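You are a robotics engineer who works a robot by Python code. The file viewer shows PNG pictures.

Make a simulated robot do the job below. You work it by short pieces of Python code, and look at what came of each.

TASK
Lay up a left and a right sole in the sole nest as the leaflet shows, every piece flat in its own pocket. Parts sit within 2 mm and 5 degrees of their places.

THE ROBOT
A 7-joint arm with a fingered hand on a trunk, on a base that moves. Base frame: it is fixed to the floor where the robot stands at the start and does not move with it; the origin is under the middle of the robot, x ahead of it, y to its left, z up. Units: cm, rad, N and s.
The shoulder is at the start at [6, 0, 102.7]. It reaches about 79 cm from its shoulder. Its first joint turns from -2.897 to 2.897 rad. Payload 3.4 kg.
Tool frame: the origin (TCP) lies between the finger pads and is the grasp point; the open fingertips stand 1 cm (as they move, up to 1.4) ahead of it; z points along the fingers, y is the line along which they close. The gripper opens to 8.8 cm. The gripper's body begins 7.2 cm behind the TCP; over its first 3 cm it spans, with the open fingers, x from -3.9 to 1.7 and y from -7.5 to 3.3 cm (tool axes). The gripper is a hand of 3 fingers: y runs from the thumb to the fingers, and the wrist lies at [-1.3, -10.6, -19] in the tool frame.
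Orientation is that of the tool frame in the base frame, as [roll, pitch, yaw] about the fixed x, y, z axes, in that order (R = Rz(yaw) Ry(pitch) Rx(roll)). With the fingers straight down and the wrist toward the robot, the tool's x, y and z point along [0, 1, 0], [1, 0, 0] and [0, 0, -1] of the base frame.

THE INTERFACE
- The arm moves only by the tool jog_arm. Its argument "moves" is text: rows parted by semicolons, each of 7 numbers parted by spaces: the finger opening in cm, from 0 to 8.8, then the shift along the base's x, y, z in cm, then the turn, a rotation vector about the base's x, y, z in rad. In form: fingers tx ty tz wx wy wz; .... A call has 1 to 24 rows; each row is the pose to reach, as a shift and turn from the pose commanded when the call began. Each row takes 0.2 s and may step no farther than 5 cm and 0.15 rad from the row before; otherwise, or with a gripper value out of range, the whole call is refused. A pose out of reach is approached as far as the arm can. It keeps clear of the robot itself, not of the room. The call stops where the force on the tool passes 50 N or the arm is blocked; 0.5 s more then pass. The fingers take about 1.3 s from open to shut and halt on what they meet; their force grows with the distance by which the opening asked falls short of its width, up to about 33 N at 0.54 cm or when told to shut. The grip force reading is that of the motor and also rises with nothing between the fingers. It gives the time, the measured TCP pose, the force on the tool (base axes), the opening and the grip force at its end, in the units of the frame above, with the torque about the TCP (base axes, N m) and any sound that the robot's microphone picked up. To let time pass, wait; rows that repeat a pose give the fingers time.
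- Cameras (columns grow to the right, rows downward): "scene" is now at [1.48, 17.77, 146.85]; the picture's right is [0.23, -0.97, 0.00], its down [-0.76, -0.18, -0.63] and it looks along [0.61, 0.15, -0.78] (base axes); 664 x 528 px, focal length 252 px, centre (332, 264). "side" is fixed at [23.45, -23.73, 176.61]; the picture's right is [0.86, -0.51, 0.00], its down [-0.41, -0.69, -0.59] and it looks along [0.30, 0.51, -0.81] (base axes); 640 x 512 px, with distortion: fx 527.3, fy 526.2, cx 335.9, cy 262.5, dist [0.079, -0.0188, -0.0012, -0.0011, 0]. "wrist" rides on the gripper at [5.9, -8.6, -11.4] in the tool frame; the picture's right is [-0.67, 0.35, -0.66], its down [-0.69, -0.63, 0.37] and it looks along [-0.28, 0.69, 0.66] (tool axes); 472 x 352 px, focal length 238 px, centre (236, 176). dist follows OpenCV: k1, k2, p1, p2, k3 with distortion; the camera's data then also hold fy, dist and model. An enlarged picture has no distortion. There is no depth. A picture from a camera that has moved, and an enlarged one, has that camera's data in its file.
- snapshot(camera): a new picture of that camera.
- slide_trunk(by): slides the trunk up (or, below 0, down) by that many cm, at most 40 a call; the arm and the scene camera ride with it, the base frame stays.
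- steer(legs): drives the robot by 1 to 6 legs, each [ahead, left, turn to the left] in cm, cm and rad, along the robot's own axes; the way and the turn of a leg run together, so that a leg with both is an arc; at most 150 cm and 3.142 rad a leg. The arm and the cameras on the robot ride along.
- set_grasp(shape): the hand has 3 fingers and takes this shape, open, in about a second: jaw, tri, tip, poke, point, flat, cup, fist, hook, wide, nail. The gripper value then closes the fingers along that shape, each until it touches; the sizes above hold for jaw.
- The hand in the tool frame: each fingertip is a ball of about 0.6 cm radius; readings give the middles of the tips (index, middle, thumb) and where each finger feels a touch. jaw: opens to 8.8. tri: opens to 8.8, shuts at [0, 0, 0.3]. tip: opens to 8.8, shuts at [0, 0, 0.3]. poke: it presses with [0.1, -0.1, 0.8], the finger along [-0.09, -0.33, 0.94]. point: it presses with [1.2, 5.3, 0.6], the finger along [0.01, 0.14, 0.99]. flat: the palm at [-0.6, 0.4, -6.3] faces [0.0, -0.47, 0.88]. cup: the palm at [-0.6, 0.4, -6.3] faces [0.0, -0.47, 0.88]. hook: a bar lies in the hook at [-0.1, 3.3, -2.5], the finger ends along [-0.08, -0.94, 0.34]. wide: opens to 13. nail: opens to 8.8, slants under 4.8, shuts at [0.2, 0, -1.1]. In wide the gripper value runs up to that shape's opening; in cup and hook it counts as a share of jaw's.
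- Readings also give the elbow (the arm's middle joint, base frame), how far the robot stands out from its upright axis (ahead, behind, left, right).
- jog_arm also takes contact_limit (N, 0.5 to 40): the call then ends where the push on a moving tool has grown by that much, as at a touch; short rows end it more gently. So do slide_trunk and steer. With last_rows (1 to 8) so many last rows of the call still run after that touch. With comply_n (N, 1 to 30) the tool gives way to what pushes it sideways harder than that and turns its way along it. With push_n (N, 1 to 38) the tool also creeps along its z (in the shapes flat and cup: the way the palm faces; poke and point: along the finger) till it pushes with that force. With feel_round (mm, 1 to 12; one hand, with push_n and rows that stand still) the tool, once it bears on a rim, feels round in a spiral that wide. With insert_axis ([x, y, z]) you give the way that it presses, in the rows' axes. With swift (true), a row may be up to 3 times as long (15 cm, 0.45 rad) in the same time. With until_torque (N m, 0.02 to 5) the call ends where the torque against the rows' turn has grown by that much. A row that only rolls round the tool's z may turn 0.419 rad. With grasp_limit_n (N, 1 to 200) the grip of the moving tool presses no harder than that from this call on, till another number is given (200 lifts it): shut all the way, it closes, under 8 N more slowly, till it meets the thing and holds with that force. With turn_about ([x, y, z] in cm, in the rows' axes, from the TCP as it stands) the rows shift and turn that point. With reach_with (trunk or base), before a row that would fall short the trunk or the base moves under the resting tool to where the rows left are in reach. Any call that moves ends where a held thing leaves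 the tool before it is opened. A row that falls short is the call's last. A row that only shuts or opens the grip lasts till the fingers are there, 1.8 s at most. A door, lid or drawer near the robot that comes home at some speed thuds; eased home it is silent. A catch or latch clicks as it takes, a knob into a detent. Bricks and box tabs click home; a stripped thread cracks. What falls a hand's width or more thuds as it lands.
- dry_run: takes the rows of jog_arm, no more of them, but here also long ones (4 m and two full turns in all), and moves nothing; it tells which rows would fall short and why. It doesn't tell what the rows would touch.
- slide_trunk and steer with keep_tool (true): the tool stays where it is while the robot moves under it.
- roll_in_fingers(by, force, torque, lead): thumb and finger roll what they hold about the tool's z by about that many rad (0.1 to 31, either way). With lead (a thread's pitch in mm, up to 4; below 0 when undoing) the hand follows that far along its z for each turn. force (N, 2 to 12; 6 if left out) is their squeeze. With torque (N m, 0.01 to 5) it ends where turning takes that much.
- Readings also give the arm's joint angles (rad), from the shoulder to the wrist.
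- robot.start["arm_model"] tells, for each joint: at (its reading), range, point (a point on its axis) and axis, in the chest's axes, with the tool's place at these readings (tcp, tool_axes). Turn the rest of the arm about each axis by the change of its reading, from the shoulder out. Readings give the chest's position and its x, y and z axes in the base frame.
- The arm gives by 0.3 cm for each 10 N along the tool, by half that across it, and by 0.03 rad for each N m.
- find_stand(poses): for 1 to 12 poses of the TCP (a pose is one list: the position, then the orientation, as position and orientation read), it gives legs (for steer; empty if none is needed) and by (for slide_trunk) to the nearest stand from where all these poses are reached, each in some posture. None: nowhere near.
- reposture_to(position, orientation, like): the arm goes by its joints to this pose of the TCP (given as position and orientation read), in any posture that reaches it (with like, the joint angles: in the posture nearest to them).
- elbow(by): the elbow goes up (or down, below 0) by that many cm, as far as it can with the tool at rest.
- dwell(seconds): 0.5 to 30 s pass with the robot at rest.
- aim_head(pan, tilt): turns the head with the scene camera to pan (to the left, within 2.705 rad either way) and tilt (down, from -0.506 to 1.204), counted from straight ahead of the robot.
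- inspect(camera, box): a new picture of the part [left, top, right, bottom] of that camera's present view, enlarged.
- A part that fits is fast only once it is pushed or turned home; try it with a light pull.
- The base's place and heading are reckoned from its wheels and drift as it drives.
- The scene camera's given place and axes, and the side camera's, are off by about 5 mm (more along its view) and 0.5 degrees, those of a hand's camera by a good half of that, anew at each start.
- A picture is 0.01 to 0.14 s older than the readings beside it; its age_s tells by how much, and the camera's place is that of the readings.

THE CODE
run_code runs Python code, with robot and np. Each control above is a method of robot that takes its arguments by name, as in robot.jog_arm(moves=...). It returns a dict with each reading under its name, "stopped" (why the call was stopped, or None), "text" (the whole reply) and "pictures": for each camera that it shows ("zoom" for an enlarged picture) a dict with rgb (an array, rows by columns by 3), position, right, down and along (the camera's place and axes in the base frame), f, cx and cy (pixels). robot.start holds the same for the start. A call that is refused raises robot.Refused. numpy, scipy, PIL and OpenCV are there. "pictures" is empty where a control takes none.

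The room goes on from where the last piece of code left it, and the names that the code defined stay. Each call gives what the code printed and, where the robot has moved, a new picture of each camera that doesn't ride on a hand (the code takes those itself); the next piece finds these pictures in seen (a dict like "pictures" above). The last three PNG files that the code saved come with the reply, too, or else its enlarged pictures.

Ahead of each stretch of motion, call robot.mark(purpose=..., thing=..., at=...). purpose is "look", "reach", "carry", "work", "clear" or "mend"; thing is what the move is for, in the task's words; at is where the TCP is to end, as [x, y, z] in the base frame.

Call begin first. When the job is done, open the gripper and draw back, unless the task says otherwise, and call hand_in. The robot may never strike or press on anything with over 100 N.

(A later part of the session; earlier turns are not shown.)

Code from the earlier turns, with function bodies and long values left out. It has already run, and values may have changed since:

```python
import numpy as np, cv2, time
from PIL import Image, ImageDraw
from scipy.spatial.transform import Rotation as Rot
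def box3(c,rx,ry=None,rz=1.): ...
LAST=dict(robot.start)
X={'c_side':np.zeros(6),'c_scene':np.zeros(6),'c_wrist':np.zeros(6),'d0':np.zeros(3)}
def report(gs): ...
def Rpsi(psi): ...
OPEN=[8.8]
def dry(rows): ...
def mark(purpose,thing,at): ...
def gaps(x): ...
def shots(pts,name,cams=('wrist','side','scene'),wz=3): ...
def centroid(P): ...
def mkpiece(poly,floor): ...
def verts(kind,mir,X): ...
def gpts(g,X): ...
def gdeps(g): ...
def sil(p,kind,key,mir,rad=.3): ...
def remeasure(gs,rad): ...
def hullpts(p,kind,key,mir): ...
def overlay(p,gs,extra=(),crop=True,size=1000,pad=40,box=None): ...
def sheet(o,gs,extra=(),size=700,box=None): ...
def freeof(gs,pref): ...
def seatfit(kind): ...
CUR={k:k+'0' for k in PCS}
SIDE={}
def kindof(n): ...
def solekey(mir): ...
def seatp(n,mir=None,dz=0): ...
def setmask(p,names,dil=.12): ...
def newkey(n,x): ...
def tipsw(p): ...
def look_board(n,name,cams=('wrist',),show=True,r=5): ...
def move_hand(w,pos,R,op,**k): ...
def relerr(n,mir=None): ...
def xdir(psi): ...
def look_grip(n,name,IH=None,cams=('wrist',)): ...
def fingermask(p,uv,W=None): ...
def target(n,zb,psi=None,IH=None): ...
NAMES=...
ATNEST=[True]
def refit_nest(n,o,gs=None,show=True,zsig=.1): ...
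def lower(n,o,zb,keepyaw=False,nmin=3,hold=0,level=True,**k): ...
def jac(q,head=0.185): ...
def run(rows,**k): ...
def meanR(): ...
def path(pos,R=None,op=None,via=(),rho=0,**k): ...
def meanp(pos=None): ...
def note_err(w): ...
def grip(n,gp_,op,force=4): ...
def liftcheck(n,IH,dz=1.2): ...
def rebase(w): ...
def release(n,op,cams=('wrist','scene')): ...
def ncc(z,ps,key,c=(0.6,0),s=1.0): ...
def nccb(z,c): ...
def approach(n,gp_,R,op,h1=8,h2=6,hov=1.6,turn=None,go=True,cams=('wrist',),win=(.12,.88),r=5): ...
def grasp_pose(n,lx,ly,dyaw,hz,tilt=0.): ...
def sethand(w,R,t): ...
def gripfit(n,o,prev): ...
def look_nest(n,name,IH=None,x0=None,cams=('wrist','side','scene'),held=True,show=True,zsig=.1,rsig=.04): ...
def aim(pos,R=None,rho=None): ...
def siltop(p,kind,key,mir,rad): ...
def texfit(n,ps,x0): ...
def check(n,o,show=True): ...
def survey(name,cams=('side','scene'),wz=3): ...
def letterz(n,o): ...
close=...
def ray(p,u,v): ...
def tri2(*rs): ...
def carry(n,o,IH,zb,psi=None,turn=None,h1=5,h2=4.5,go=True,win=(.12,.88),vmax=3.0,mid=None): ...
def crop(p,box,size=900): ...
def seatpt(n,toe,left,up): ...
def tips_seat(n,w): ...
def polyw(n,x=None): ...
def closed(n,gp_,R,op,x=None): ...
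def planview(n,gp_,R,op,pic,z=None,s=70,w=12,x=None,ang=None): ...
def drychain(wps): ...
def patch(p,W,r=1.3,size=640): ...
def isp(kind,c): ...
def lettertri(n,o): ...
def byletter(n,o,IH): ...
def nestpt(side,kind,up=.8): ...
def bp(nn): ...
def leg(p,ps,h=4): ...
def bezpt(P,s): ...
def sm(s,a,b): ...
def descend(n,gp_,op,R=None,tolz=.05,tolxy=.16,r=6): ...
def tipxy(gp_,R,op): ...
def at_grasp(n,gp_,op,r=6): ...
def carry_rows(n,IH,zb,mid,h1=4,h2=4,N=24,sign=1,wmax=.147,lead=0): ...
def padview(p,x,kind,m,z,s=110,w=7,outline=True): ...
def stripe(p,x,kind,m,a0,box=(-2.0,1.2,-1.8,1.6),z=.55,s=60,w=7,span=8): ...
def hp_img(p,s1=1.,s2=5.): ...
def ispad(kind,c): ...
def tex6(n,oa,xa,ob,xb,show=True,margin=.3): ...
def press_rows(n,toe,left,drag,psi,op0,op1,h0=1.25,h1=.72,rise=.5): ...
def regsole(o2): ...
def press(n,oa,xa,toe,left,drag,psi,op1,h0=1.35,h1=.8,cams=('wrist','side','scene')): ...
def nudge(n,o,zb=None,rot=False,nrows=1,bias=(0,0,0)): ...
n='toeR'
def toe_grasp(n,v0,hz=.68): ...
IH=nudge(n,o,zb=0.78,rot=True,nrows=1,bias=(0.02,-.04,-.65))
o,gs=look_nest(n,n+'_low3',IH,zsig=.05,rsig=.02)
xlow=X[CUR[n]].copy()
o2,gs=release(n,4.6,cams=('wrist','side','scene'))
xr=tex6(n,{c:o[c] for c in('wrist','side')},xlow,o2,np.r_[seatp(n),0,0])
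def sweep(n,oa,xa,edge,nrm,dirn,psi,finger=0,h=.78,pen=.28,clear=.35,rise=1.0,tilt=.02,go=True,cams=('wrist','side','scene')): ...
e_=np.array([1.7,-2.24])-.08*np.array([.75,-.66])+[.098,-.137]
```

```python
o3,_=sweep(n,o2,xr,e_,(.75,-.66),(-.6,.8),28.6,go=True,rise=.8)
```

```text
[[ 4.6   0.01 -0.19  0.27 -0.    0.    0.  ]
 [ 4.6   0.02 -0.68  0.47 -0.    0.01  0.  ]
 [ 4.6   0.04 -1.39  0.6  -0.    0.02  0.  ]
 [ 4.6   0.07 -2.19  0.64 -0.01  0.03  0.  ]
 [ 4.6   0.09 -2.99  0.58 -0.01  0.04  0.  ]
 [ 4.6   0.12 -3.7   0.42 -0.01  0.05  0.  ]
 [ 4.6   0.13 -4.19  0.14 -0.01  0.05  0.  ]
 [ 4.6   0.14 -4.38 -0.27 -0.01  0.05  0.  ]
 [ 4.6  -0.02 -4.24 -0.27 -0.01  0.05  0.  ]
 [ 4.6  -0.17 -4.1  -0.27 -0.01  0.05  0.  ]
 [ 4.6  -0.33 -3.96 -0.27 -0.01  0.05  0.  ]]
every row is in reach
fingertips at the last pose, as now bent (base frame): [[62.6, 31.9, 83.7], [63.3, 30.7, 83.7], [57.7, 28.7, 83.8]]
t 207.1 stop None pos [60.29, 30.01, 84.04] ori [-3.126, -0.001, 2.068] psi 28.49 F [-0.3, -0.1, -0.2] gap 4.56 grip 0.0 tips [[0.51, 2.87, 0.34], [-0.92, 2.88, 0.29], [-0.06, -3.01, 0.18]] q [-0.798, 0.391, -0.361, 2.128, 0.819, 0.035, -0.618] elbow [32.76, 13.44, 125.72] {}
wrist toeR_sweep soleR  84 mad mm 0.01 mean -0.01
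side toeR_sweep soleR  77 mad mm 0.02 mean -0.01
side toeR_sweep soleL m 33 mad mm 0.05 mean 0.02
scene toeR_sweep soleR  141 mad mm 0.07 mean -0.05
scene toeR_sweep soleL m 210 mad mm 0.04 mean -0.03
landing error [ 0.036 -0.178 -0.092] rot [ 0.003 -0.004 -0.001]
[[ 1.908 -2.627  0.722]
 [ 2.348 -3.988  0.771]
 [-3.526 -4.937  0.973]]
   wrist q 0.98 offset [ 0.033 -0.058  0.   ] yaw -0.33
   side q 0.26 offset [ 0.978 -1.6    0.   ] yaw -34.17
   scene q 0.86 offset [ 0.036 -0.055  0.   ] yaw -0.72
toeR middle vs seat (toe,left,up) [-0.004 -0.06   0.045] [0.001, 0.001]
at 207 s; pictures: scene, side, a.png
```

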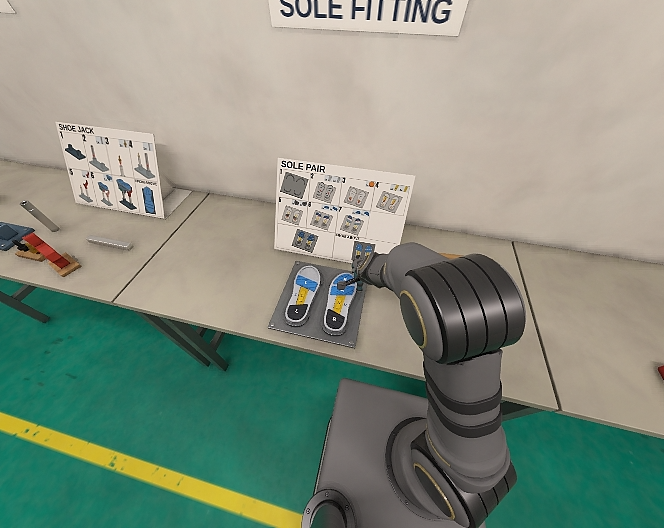

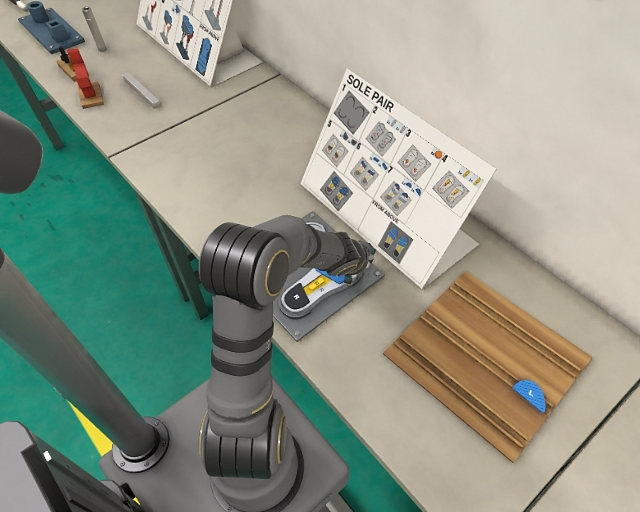

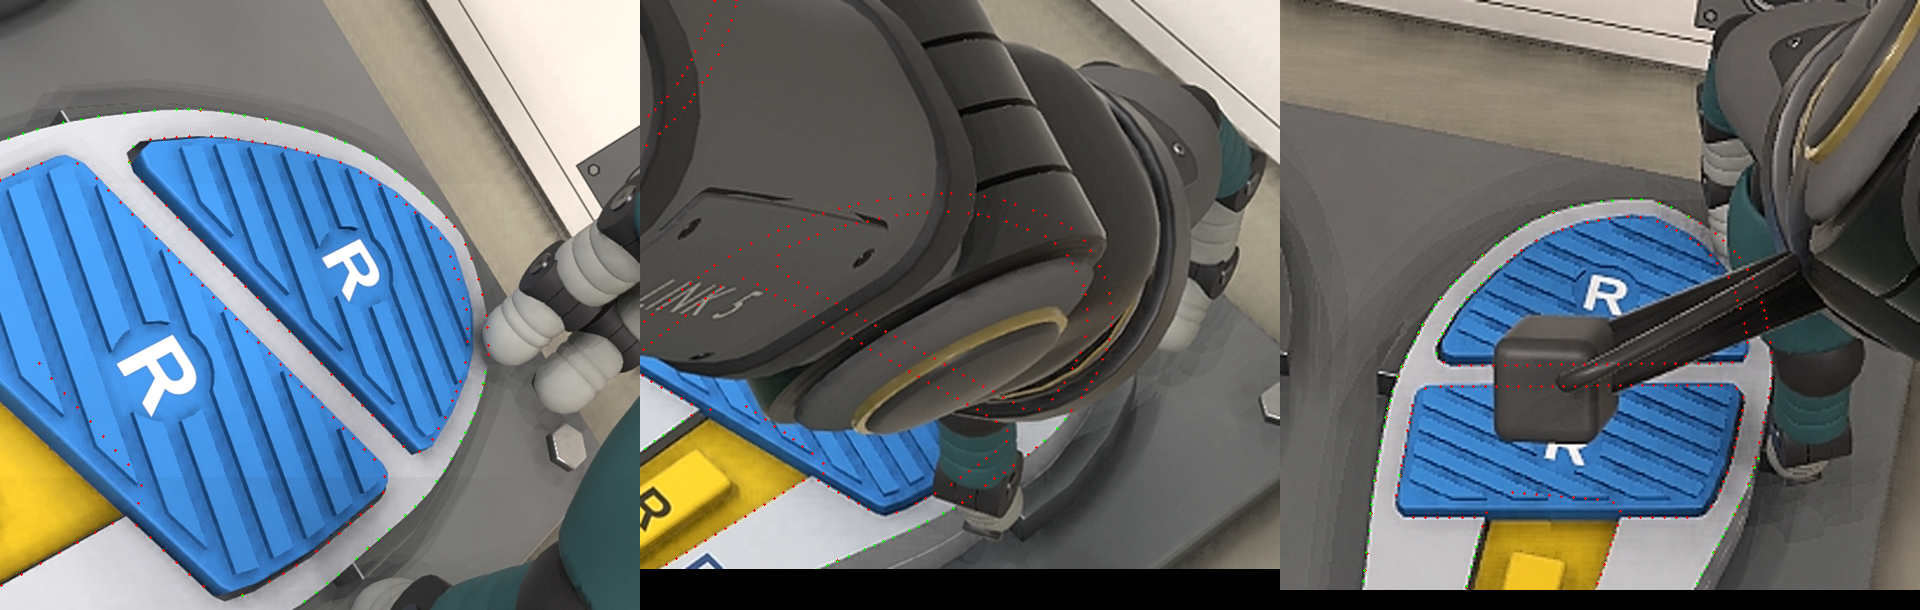

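```python
xr2=tex6(n,{'wrist':o['wrist']},xlow,{'wrist':o3['wrist']},np.r_[seatp(n),0,0]+[.03,-.05,0,0,0,0])
w=o3['wrist'];Image.fromarray(patch(w,seatpt(n,0,-.5,.2),3.6,1100)[0]).save('a.png')
```

```text
[('wrist', 10280, 0.97)]
toeR vs seat: toe -0.036 left -0.076 up 0.067 cm, yaw -1.12 deg, tilt [-1.1  0.1] deg, min gap -0.023, bottom vs sole top -0.30..-0.19
highest [-0.921 -3.266] 0.132 lowest [-1.01   3.068] 0.015
at 207 s; pictures: a.png
```

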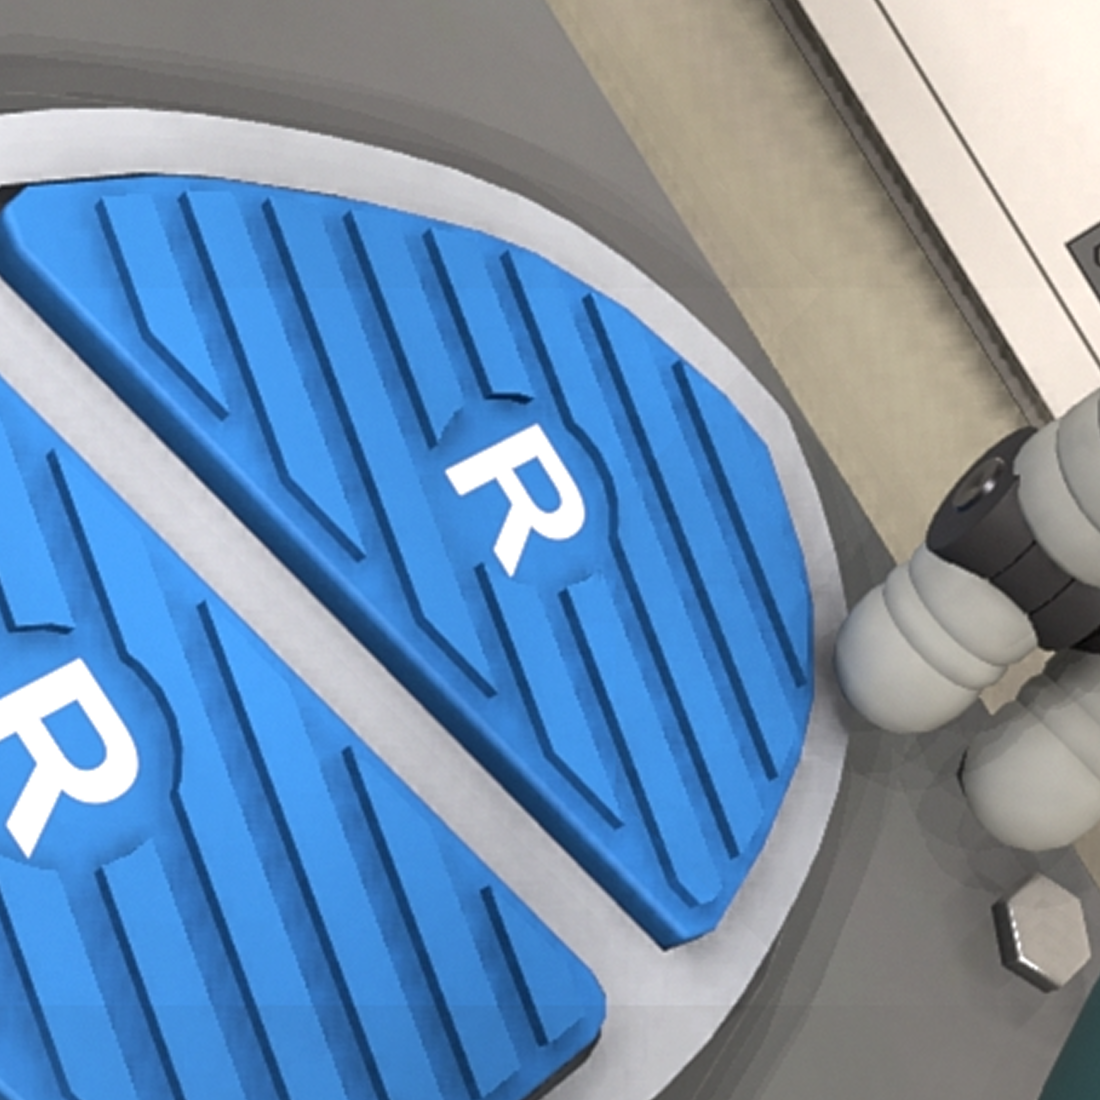

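```python
TR=dict(o=o,xlow=xlow.copy(),o2=o2,xr=xr.copy(),o3=o3)
n='toeL';ATNEST[0]=False
op=4.7;gp_,Rg=toe_grasp(n,.33,.66)
o,gs=approach(n,gp_,Rg,op,h1=6,h2=6,hov=1.4,r=5.5)
oh=o
planview(n,gp_,Rg,op,o['wrist'],s=80,w=10).save('b.png')
ATNEST[0]=True
os_,gs_=survey('mid')
for nn in('heelL','heelR','ballL','ballR','toeR'): letterz(nn,os_)
ATNEST[0]=False
```

```text
15 rows
every row is in reach
fingertips at the last pose, as now bent (base frame): [[77.6, -7.1, 83.2], [77.9, -8.4, 83.2], [72.0, -8.9, 83.2]]
t 210.6 stop None pos [74.83, -8.28, 83.21] ori [3.131, -0.004, 1.802] psi 13.24 F [-0.7, -0.6, 0.3] gap 4.62 grip 0.1 tips [[0.51, 2.87, 0.34], [-0.92, 2.88, 0.29], [-0.06, -3.01, 0.18]] q [0.237, 0.677, -0.394, 1.712, 1.319, 0.574, -1.618] elbow [43.4, 0.75, 121.23] {}
wrist toeL_hover toeL0 m 60 mad mm 0.02 mean 0.00
e151 [ 0.    -0.031  0.02   0.    -0.     0.   ] [0.021 0.008 0.031 0.001 0.001 0.001]
hand [74.884 -8.412 83.339] reading-hand [-0.054  0.132 -0.129] tips z above piece bottom [1.662 1.708 1.76 ]
landing error [-0.019 -0.178 -0.093] rot [0.003 0.003 0.003]
toeL travel, normal off (deg) [(np.float64(0.42), 3), (np.float64(0.59), -18), (np.float64(0.43), 0)] s of closed tips [ 2.89  2.66 -2.22]
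soles vs seats [ 0.034 -0.019  1.161  0.013] [ 0.053 -0.035  1.172 -0.008]
   side q 0.99 offset [0.045 0.005 0.   ] yaw 0.84
   scene q 0.99 offset [0.052 0.015 0.   ] yaw 0.79
heelL middle vs seat (toe,left,up) [ 0.051  0.019 -0.013] [0.011, 0.011]
   side q 0.96 offset [ 0.024 -0.     0.   ] yaw -1.69
   scene q 0.93 offset [ 0.023 -0.     0.   ] yaw -2.79
heelR middle vs seat (toe,left,up) [ 0.022  0.002 -0.001] [0.007, 0.007]
   side q 0.88 offset [0.099 0.008 0.   ] yaw 0.10
   scene q 0.89 offset [0.097 0.016 0.   ] yaw 0.13
ballL middle vs seat (toe,left,up) [ 0.102  0.02  -0.012] [0.009, 0.009]
   side q 0.91 offset [0.032 0.043 0.   ] yaw -0.01
   scene q 0.88 offset [0.011 0.041 0.   ] yaw -1.95
ballR middle vs seat (toe,left,up) [ 0.027  0.048 -0.013] [0.001, 0.001]
   side q 0.99 offset [ 0.032 -0.071  0.   ] yaw -0.34
   scene q 0.98 offset [ 0.039 -0.052  0.   ] yaw -0.33
toeR middle vs seat (toe,left,up) [ 0.048 -0.05  -0.026] [0.014, 0.014]
at 211 s; pictures: scene, side, a.png, b.png
```

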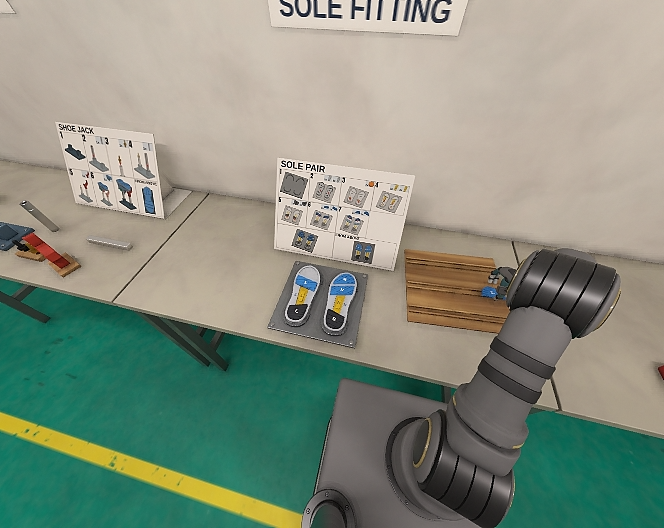

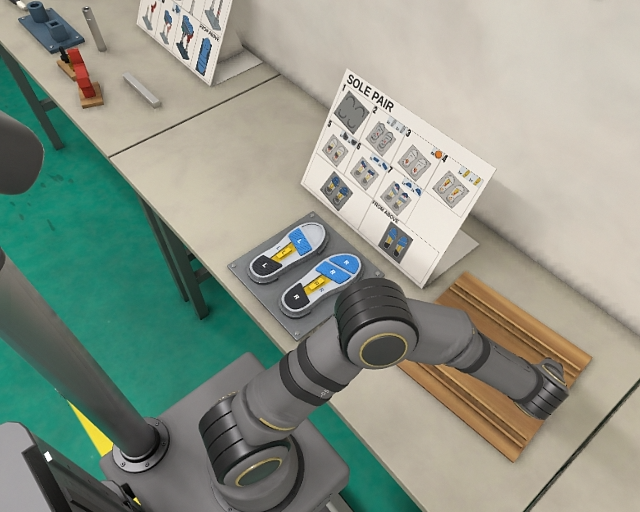

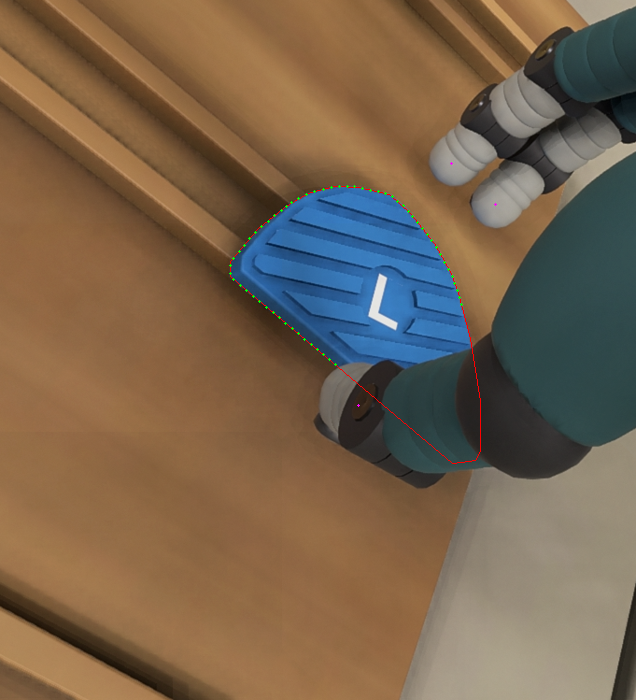

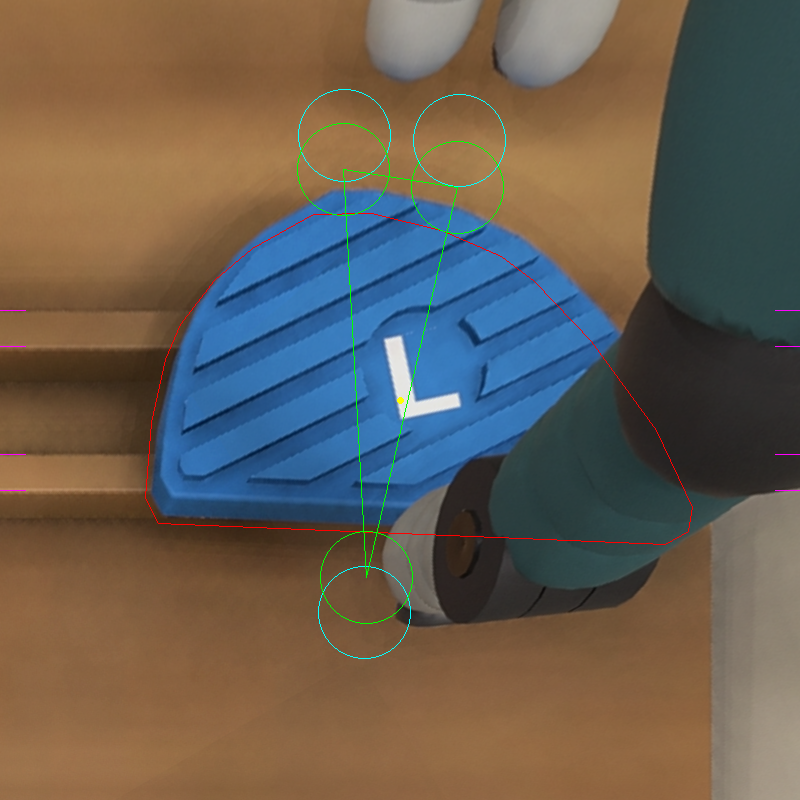

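```python
gp_,Rg=toe_grasp(n,.42,.68)
o,e,ok=descend(n,gp_,op);print(ok)
if -.13<e[2]<.03 and np.linalg.norm(e[:2])<.17:
    o,gs,IH=close(n,5,o['wrist'])
```

```text
t 212.5 stop None pos [74.79, -7.94, 82.09] ori [3.131, -0.002, 1.802] psi 13.25 F [-0.1, 0.3, -1.2] gap 4.62 grip 0.1 tips [[0.51, 2.87, 0.34], [-0.92, 2.88, 0.29], [-0.06, -3.01, 0.18]] q [0.251, 0.7, -0.367, 1.717, 1.365, 0.552, -1.667] elbow [43.73, 0.85, 120.76] {}
hand [74.859 -8.099 82.053] reading-hand [-0.069  0.159  0.037] tips z above piece bottom [0.376 0.422 0.473]
landing error [-0.033 -0.035 -0.042] rot [0.002 0.002 0.001]
error at grasp pose [-0.024  0.047  0.001]
tips s (read) [ 3.198  3.151 -2.701] (nominal) [ 3.298  3.24  -2.658] heights [0.353 0.409 0.41 ]
True
t 213.9 stop None pos [74.79, -7.94, 82.09] ori [3.131, -0.002, 1.802] psi 13.25 F [0.7, 0.5, -0.3] gap 3.52 grip 5.3 tips [[0.49, 2.31, 0.28], [-0.84, 2.17, 0.3], [0.03, -2.34, 0.24]] q [0.251, 0.7, -0.367, 1.717, 1.365, 0.552, -1.667] elbow [43.73, 0.85, 120.76] {'touch': [[0.49, 1.92, 0.33], [-0.83, 1.65, 0.25], [-0.07, -1.84, 0.17]]}
wrist toeL_grip toeL_66 m 54 mad mm 0.05 mean -0.00
toeL_66 [74.619 -8.684 81.372  0.475 -0.002  0.001] [0.014 0.008 0.018 0.004 0.005 0.005]
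moved [-0.067 -0.061  0.004  0.007] in hand [-0.516 -0.374  0.676] tips above bottom [0.426 0.401 0.417] touch above bottom [0.37, 0.45, 0.49]
at 214 s; pictures: scene, side, a.png
```

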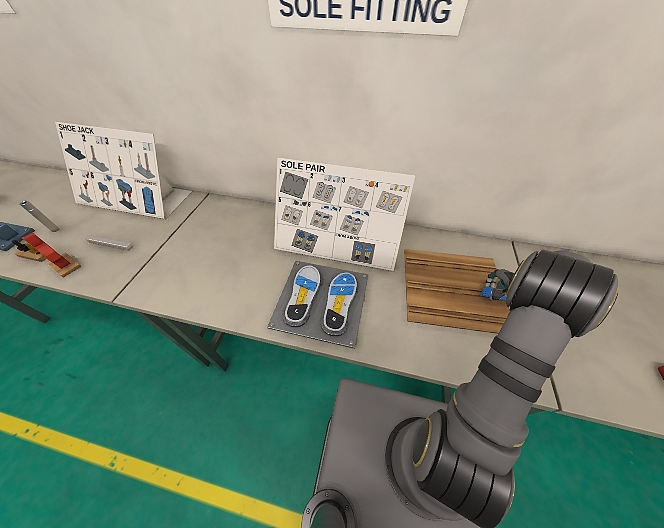

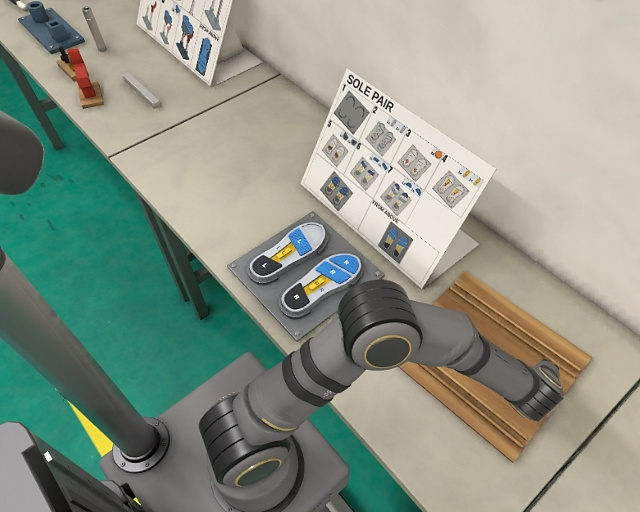

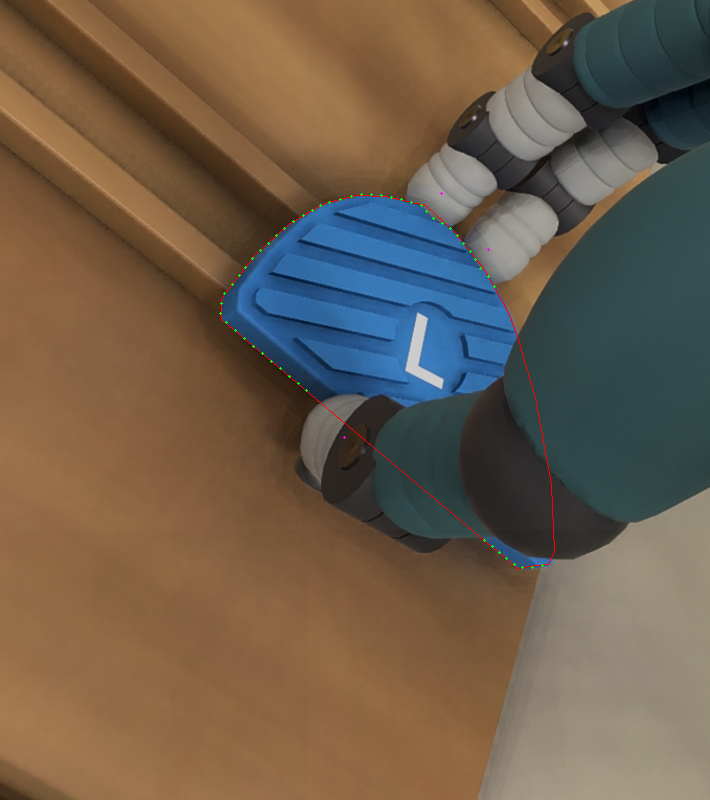

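```python
SIDE[n]=1;o,I2,k=liftcheck(n,IH,dz=1.8)
if k>40 and np.linalg.norm(I2[1]-IH[1])<.12 and (I2[0]*IH[0].inv()).magnitude()<.07:
    IH=I2
    rows,t=carry_rows(n,IH,1.3,[61,18,89],h1=4,h2=4,N=24,sign=-1,lead=1);print(np.round(np.array(rows)[:,1:4]+LAST['position'],1).tolist());d=dry(rows)
    if 'every row' in d['text']:
        mark('carry',NAMES[n],t-[0,0,1.3]);ATNEST[0]=True;r=run(rows)
        o,gs=look_nest(n,n+'_hover',IH,cams=('wrist','side'),zsig=.15,rsig=.05);note_err(o['wrist']);lettertri(n,o);print(tips_seat(n,o['wrist']))
```

```text
t 215.0 stop None pos [74.7, -8.08, 83.87] ori [3.132, -0.003, 1.802] psi 13.25 F [-0.1, -0.3, 0.1] gap 3.41 grip 5.0 tips [[0.5, 2.29, 0.43], [-0.84, 2.17, 0.3], [0.03, -2.34, 0.24]] q [0.229, 0.66, -0.396, 1.717, 1.3, 0.571, -1.593] elbow [43.3, 1.38, 121.55] {'touch': [[0.45, 1.89, 0.45], [-0.76, 1.73, 0.34], [-0.03, -2.02, 0.17]]}
before refit wrist toeL_lift toeL_67 m 50 mad mm 0.17 mean 0.05
wrist toeL_lift toeL_67 m 50 mad mm 0.02 mean -0.00
toeL_67 [74.56  -8.728 83.222  0.468 -0.029  0.004] [0.029 0.012 0.037 0.005 0.009 0.009]
in hand change [-0.016 -0.017 -0.009] [ 0.483 -1.441  0.375]
turn -16.393042966152137 per row 0.015058556535802745 cm per row 2.89804495074329 ramp 5
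[[74.6, -7.9, 84.5], [74.1, -6.9, 85.2], [73.3, -5.3, 85.8], [72.3, -3.0, 86.4], [71.2, -0.3, 86.8], [70.1, 2.3, 87.1], [69.0, 5.0, 87.4], [68.0, 7.7, 87.6], [67.1, 10.4, 87.8], [66.1, 13.2, 87.9], [65.2, 15.9, 88.0], [64.4, 18.7, 88.1], [63.6, 21.5, 88.1], [62.8, 24.3, 88.1], [62.0, 27.1, 88.1], [61.3, 29.9, 88.0], [60.7, 32.7, 87.8], [60.1, 35.5, 87.6], [59.5, 38.4, 87.4], [59.0, 40.9, 87.0], [58.7, 43.0, 86.5], [58.5, 44.4, 85.9], [58.4, 45.2, 85.3], [58.4, 45.4, 84.8]]
every row is in reach
fingertips at the last pose, as now bent (base frame): [[60.9, 45.8, 84.5], [60.8, 44.4, 84.6], [56.2, 45.6, 84.6]]
t 220.7 stop None pos [58.6, 45.64, 84.92] ori [3.117, -0.035, 1.515] psi -3.25 F [-0.3, 0.4, -0.6] gap 3.41 grip 5.2 tips [[0.56, 2.22, 0.29], [-0.84, 2.17, 0.3], [0.03, -2.34, 0.24]] q [-1.66, 1.251, -1.285, 1.501, 0.817, 0.742, 0.719] elbow [21.49, 27.89, 109.9] {'touch': [[0.59, 1.71, 0.27], [-0.82, 1.67, 0.28], [0.04, -1.98, 0.14]]}
wrist toeL_hover toeL_68 m 49 mad mm 0.04 mean -0.01
side toeL_hover toeL_68 m 63 mad mm 0.05 mean -0.04
sole moved [-0.     0.004  0.    -0.   ]
tips z vs sole top [1.837 1.778 1.754] in hand [-0.512 -0.351  0.745] change [0.02  0.04  0.079] [-0.672  1.561 -1.365]
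toeL vs seat: toe 0.052 left -0.029 up 1.601 cm, yaw 1.43 deg, tilt [ 1.8 -1.1] deg, min gap -0.024, bottom vs sole top 1.14..1.38
landing error [ 0.009 -0.04   0.062] rot [ 0.005 -0.005  0.001]
   wrist q 0.93 offset [-0.001  0.007  0.   ] yaw -0.05
   side q 0.96 offset [ 0.009 -0.024  0.   ] yaw -0.11
toeL letter vs fit (toe,left,up) [ 0.011 -0.009 -0.024] [0.001, 0.001]
[[ 2.786  0.396  1.837]
 [ 2.41  -0.953  1.778]
 [-1.77   0.952  1.754]]
at 221 s; pictures: scene, side, b.png, a.png
```

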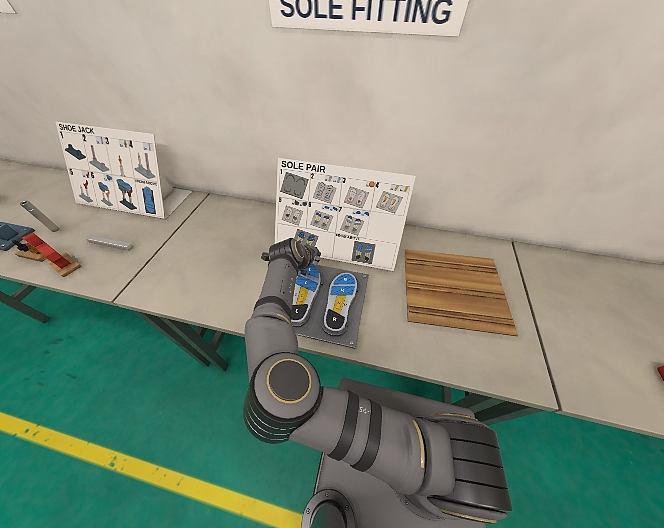

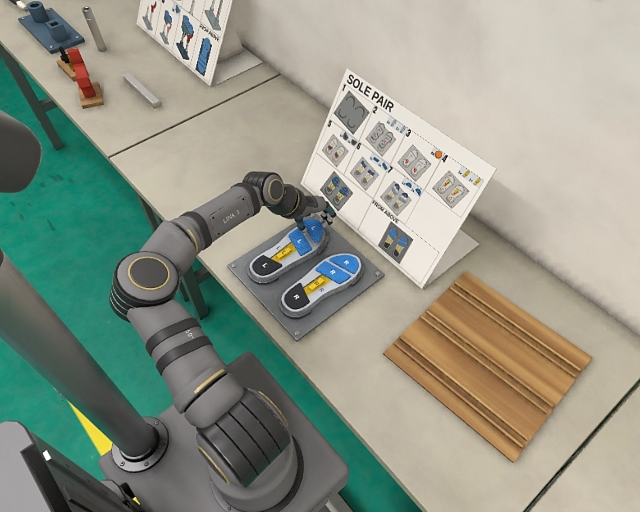

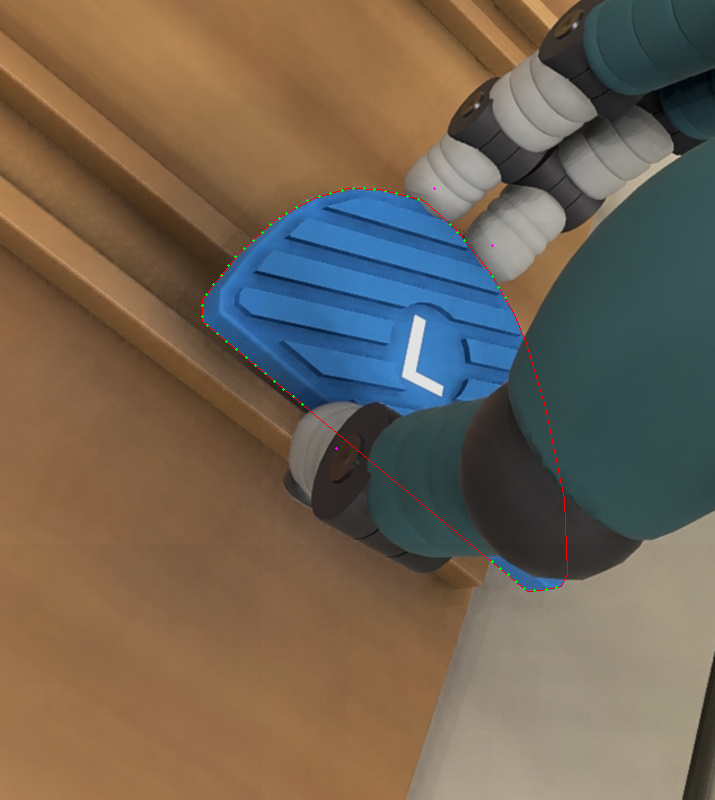

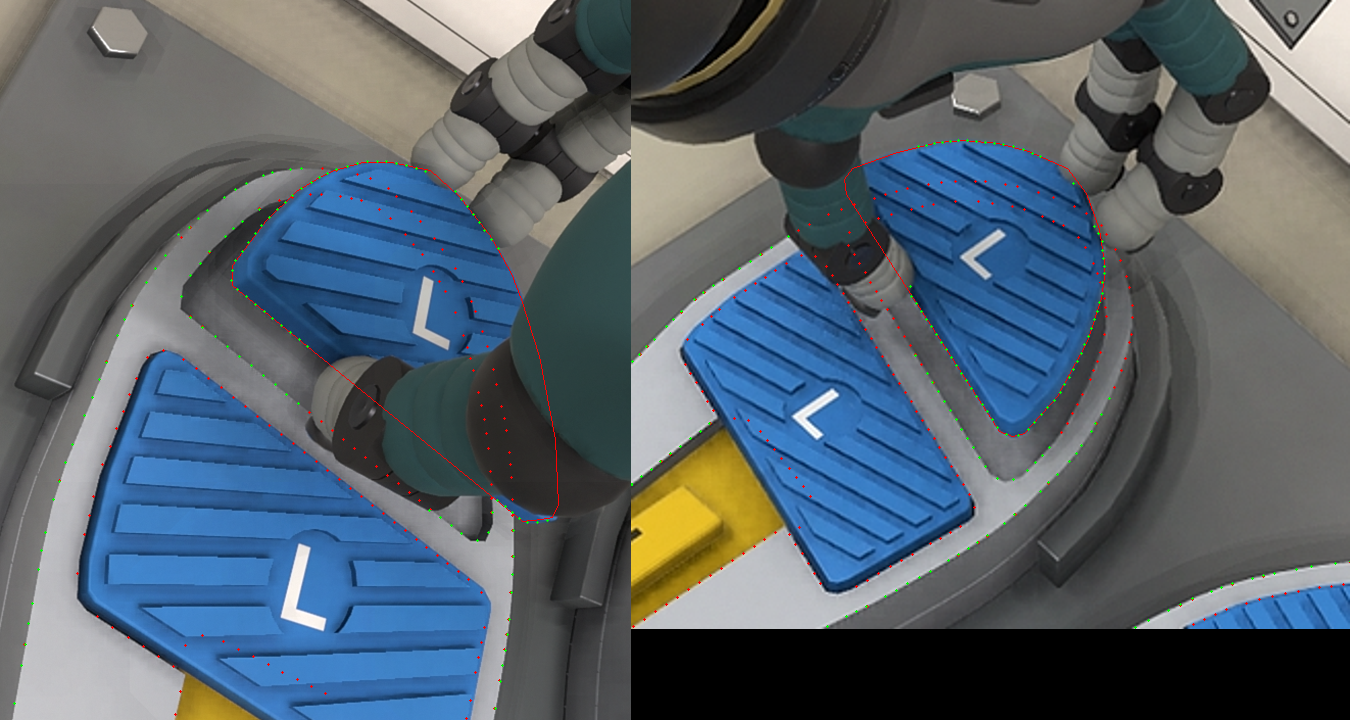

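```python
IH=nudge(n,o,zb=0.64,rot='level',nrows=3,bias=(-.015,-.035,-.6))
o,gs=look_nest(n,n+'_low',IH,cams=('wrist','side'),zsig=.06,rsig=.03);note_err(o['wrist']);lettertri(n,o);print(tips_seat(n,o['wrist']),LAST['force'])
```

```text
cmd [-0.029 -0.027 -0.633] [-0.026  0.015 -0.035]
t 221.7 stop None pos [58.54, 45.38, 84.15] ori [3.128, -0.002, 1.482] psi -5.09 F [0.2, -0.5, -0.8] gap 3.34 grip 5.4 tips [[0.56, 2.22, 0.29], [-0.84, 2.17, 0.3], [0.07, -2.39, 0.34]] q [-1.641, 1.286, -1.292, 1.449, 0.792, 0.806, 0.771] elbow [21.51, 28.53, 109.37] {'touch': [[0.58, 1.84, 0.31], [-0.78, 1.75, 0.26], [0.09, -1.98, 0.28]]}
wrist toeL_low toeL_69 m 57 mad mm 0.05 mean -0.02
side toeL_low toeL_69 m 60 mad mm 0.06 mean -0.05
sole moved [0.004 0.004 0.    0.001]
tips z vs sole top [1.181 1.17  1.066] in hand [-0.435 -0.394  0.762] change [ 0.077 -0.043  0.017] [-0.874 -0.056  1.649]
toeL vs seat: toe -0.076 left -0.045 up 0.992 cm, yaw -2.16 deg, tilt [-0.3 -1.2] deg, min gap -0.101, bottom vs sole top 0.63..0.72
landing error [-0.019 -0.11   0.079] rot [-0.002 -0.005  0.002]
   wrist q 0.94 offset [-0.003  0.013  0.   ] yaw 0.03
   side q 0.97 offset [ 0.011 -0.031  0.   ] yaw -0.11
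toeL letter vs fit (toe,left,up) [ 0.015 -0.01  -0.033] [0.0, 0.0]
[[ 2.703  0.216  1.181]
 [ 2.28  -1.12   1.17 ]
 [-1.869  0.977  1.066]] [0.2, -0.5, -0.8]
at 222 s; pictures: scene, side, a.png
```

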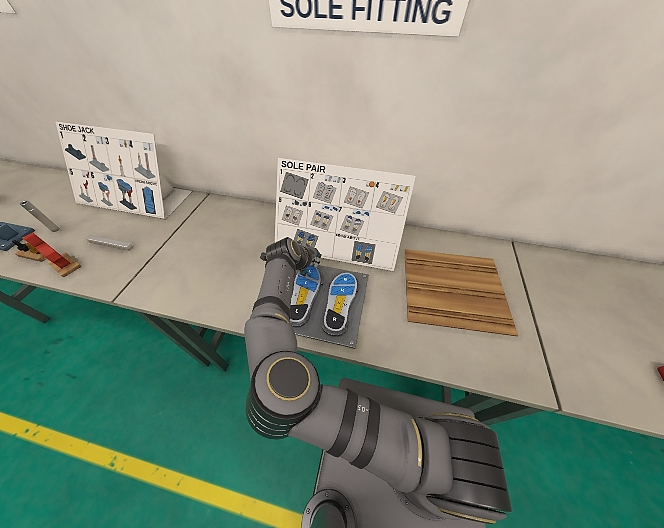

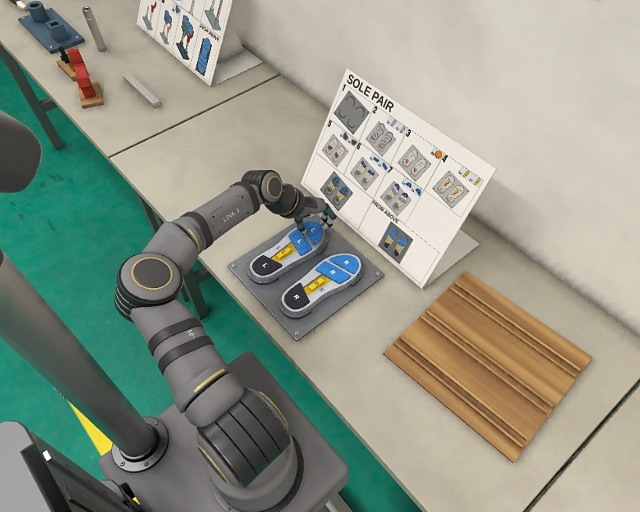

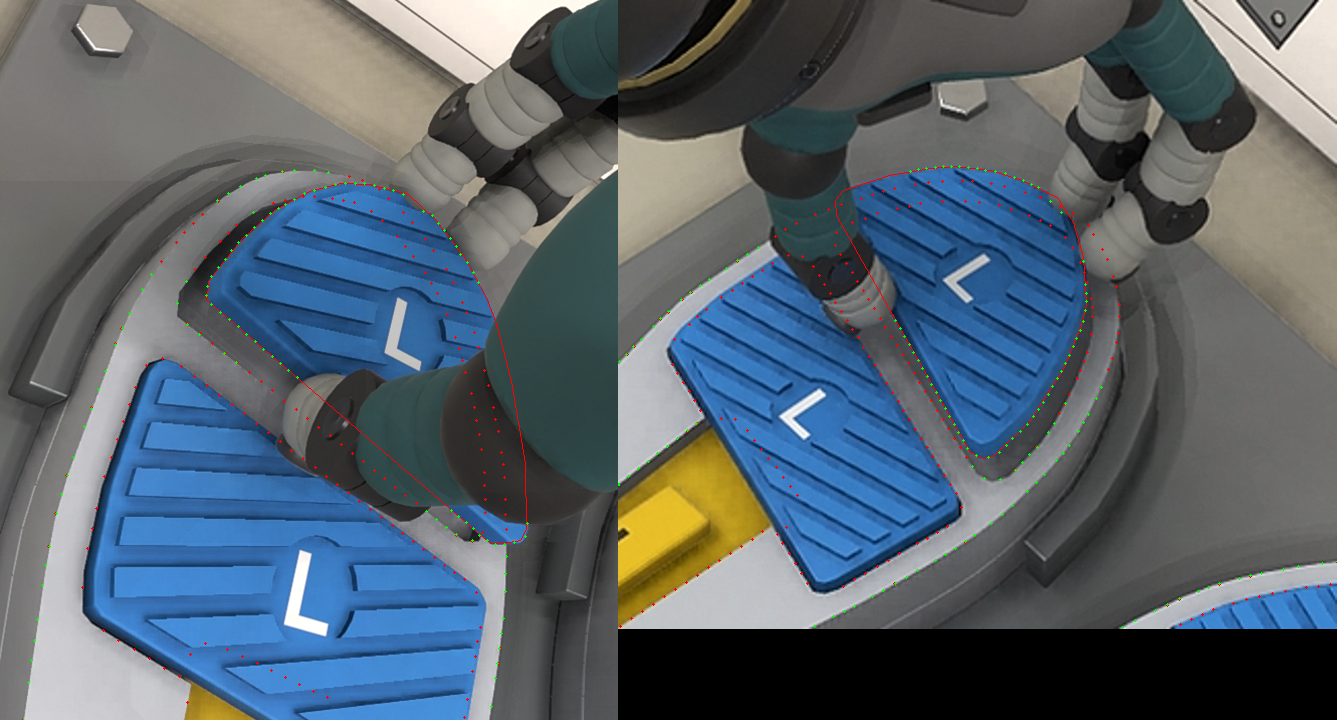

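```python
IH=nudge(n,o,zb=0.68,rot=True,nrows=2,bias=(-.01,-.03,-.5))
o,gs=look_nest(n,n+'_low2',IH,cams=('wrist','side'),zsig=.06,rsig=.03);note_err(o['wrist']);lettertri(n,o);print(tips_seat(n,o['wrist']),LAST['force'])
```

```text
cmd [ 0.036 -0.018  0.04 ] [-0.003 -0.005  0.031]
t 222.3 stop None pos [58.69, 45.4, 84.37] ori [3.126, 0.0, 1.508] psi -3.60 F [0.0, -0.7, -1.2] gap 3.37 grip 5.3 tips [[0.48, 2.14, 0.31], [-0.84, 2.17, 0.3], [0.11, -2.41, 0.32]] q [-1.641, 1.274, -1.281, 1.459, 0.796, 0.784, 0.738] elbow [21.67, 28.77, 109.46] {'touch': [[0.56, 1.86, 0.31], [-0.78, 1.65, 0.28], [0.11, -1.92, 0.34]]}
wrist toeL_low2 toeL_70 m 55 mad mm 0.05 mean -0.01
side toeL_low2 toeL_70 m 63 mad mm 0.07 mean -0.06
sole moved [-0.002 -0.003  0.    -0.001]
tips z vs sole top [1.225 1.237 1.147] in hand [-0.468 -0.359  0.788] change [-0.033  0.035  0.026] [-0.307  0.703  0.302]
toeL vs seat: toe 0.046 left -0.074 up 1.030 cm, yaw -0.98 deg, tilt [ 0.4 -1.6] deg, min gap -0.007, bottom vs sole top 0.64..0.78
landing error [ 0.025 -0.052  0.097] rot [-0.001 -0.001 -0.004]
   wrist q 0.94 offset [-0.     0.006  0.   ] yaw -0.02
   side q 0.97 offset [ 0.007 -0.03   0.   ] yaw -0.07
toeL letter vs fit (toe,left,up) [ 0.012 -0.012 -0.027] [0.003, 0.003]
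[[ 2.693  0.242  1.225]
 [ 2.402 -1.046  1.237]
 [-1.81   0.987  1.147]] [0.0, -0.7, -1.2]
at 222 s; pictures: scene, side, a.png
```

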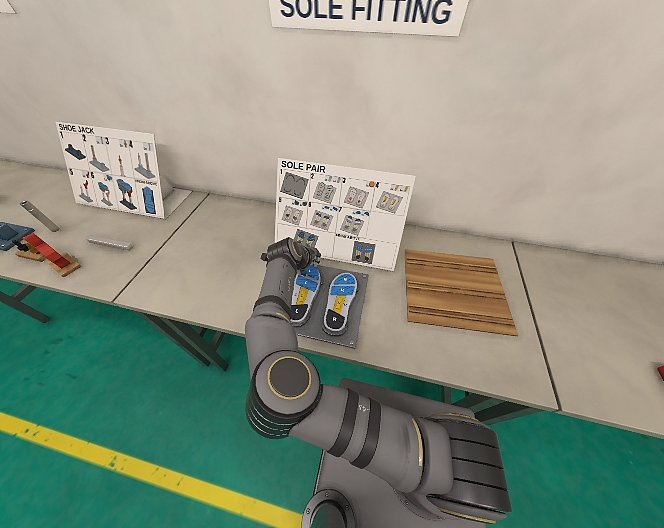

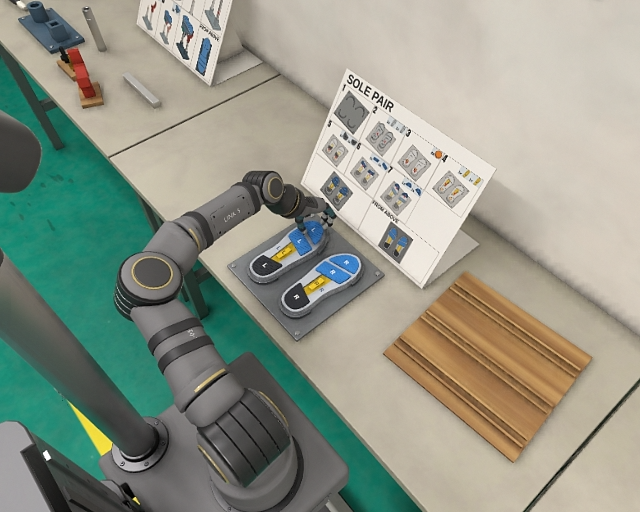

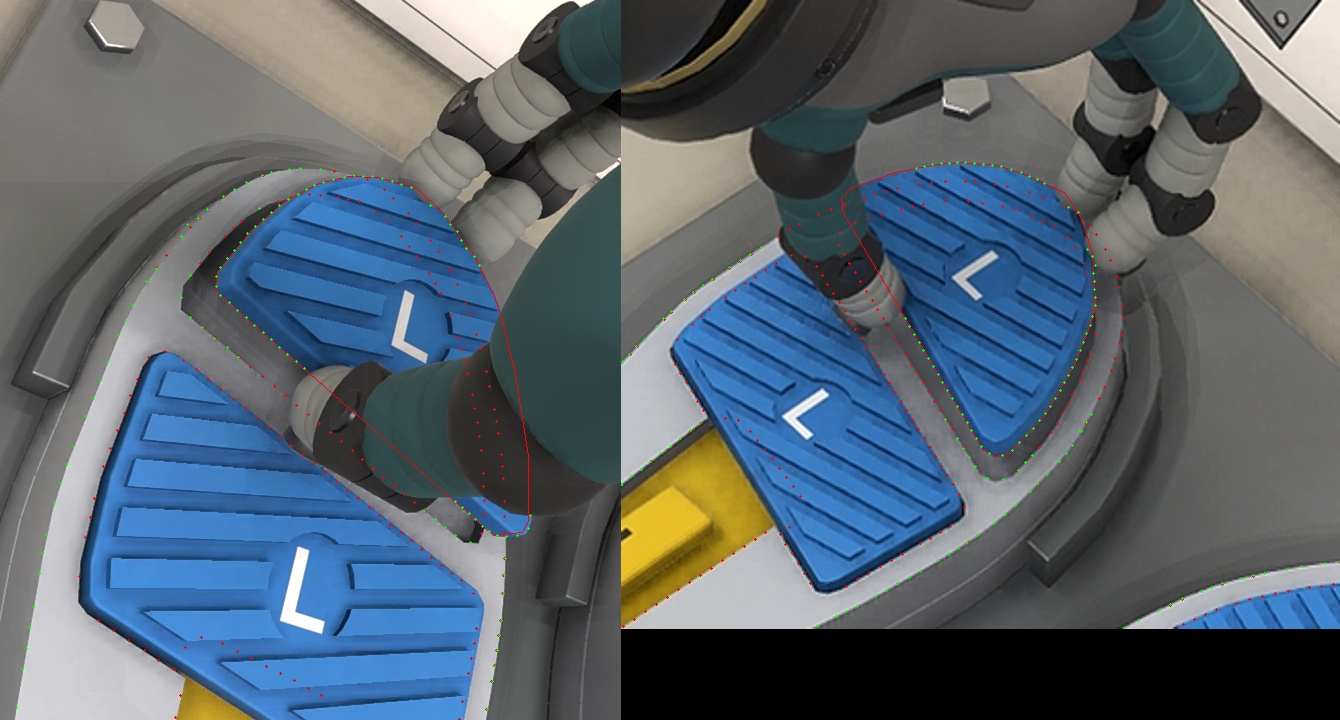

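```python
xlow=X[CUR[n]].copy()
o2,gs=release(n,4.6,cams=('wrist','side'))
res=letterz(n,o2)
xr=tex6(n,o,xlow,o2,np.r_[seatp(n),0,0])
```

```text
t 223.6 stop None pos [58.67, 45.4, 84.36] ori [3.125, 0.001, 1.51] psi -3.48 F [0.8, -0.3, -0.2] gap 4.51 grip 0.0 tips [[0.51, 2.87, 0.28], [-0.89, 2.9, 0.37], [0.02, -3.05, 0.24]] q [-1.641, 1.274, -1.281, 1.459, 0.796, 0.784, 0.738] elbow [21.67, 28.77, 109.46] {}
   wrist q 0.95 offset [-0.017  0.026  0.   ] yaw 0.41
   side q 0.97 offset [-0.004  0.015  0.   ] yaw 0.29
toeL middle vs seat (toe,left,up) [-0.012  0.02  -0.01 ] [0.0, 0.0]
[('wrist', 9194, 0.97), ('side', 14261, 0.96)]
toeL vs seat: toe -0.026 left 0.036 up 0.023 cm, yaw 0.53 deg, tilt [0.1 0.1] deg, min gap 0.023, bottom vs sole top -0.30..-0.29
highest [-0.921  3.266] 0.032 lowest [ 0.249 -2.493] 0.016
at 224 s; pictures: scene, side, a.png
```

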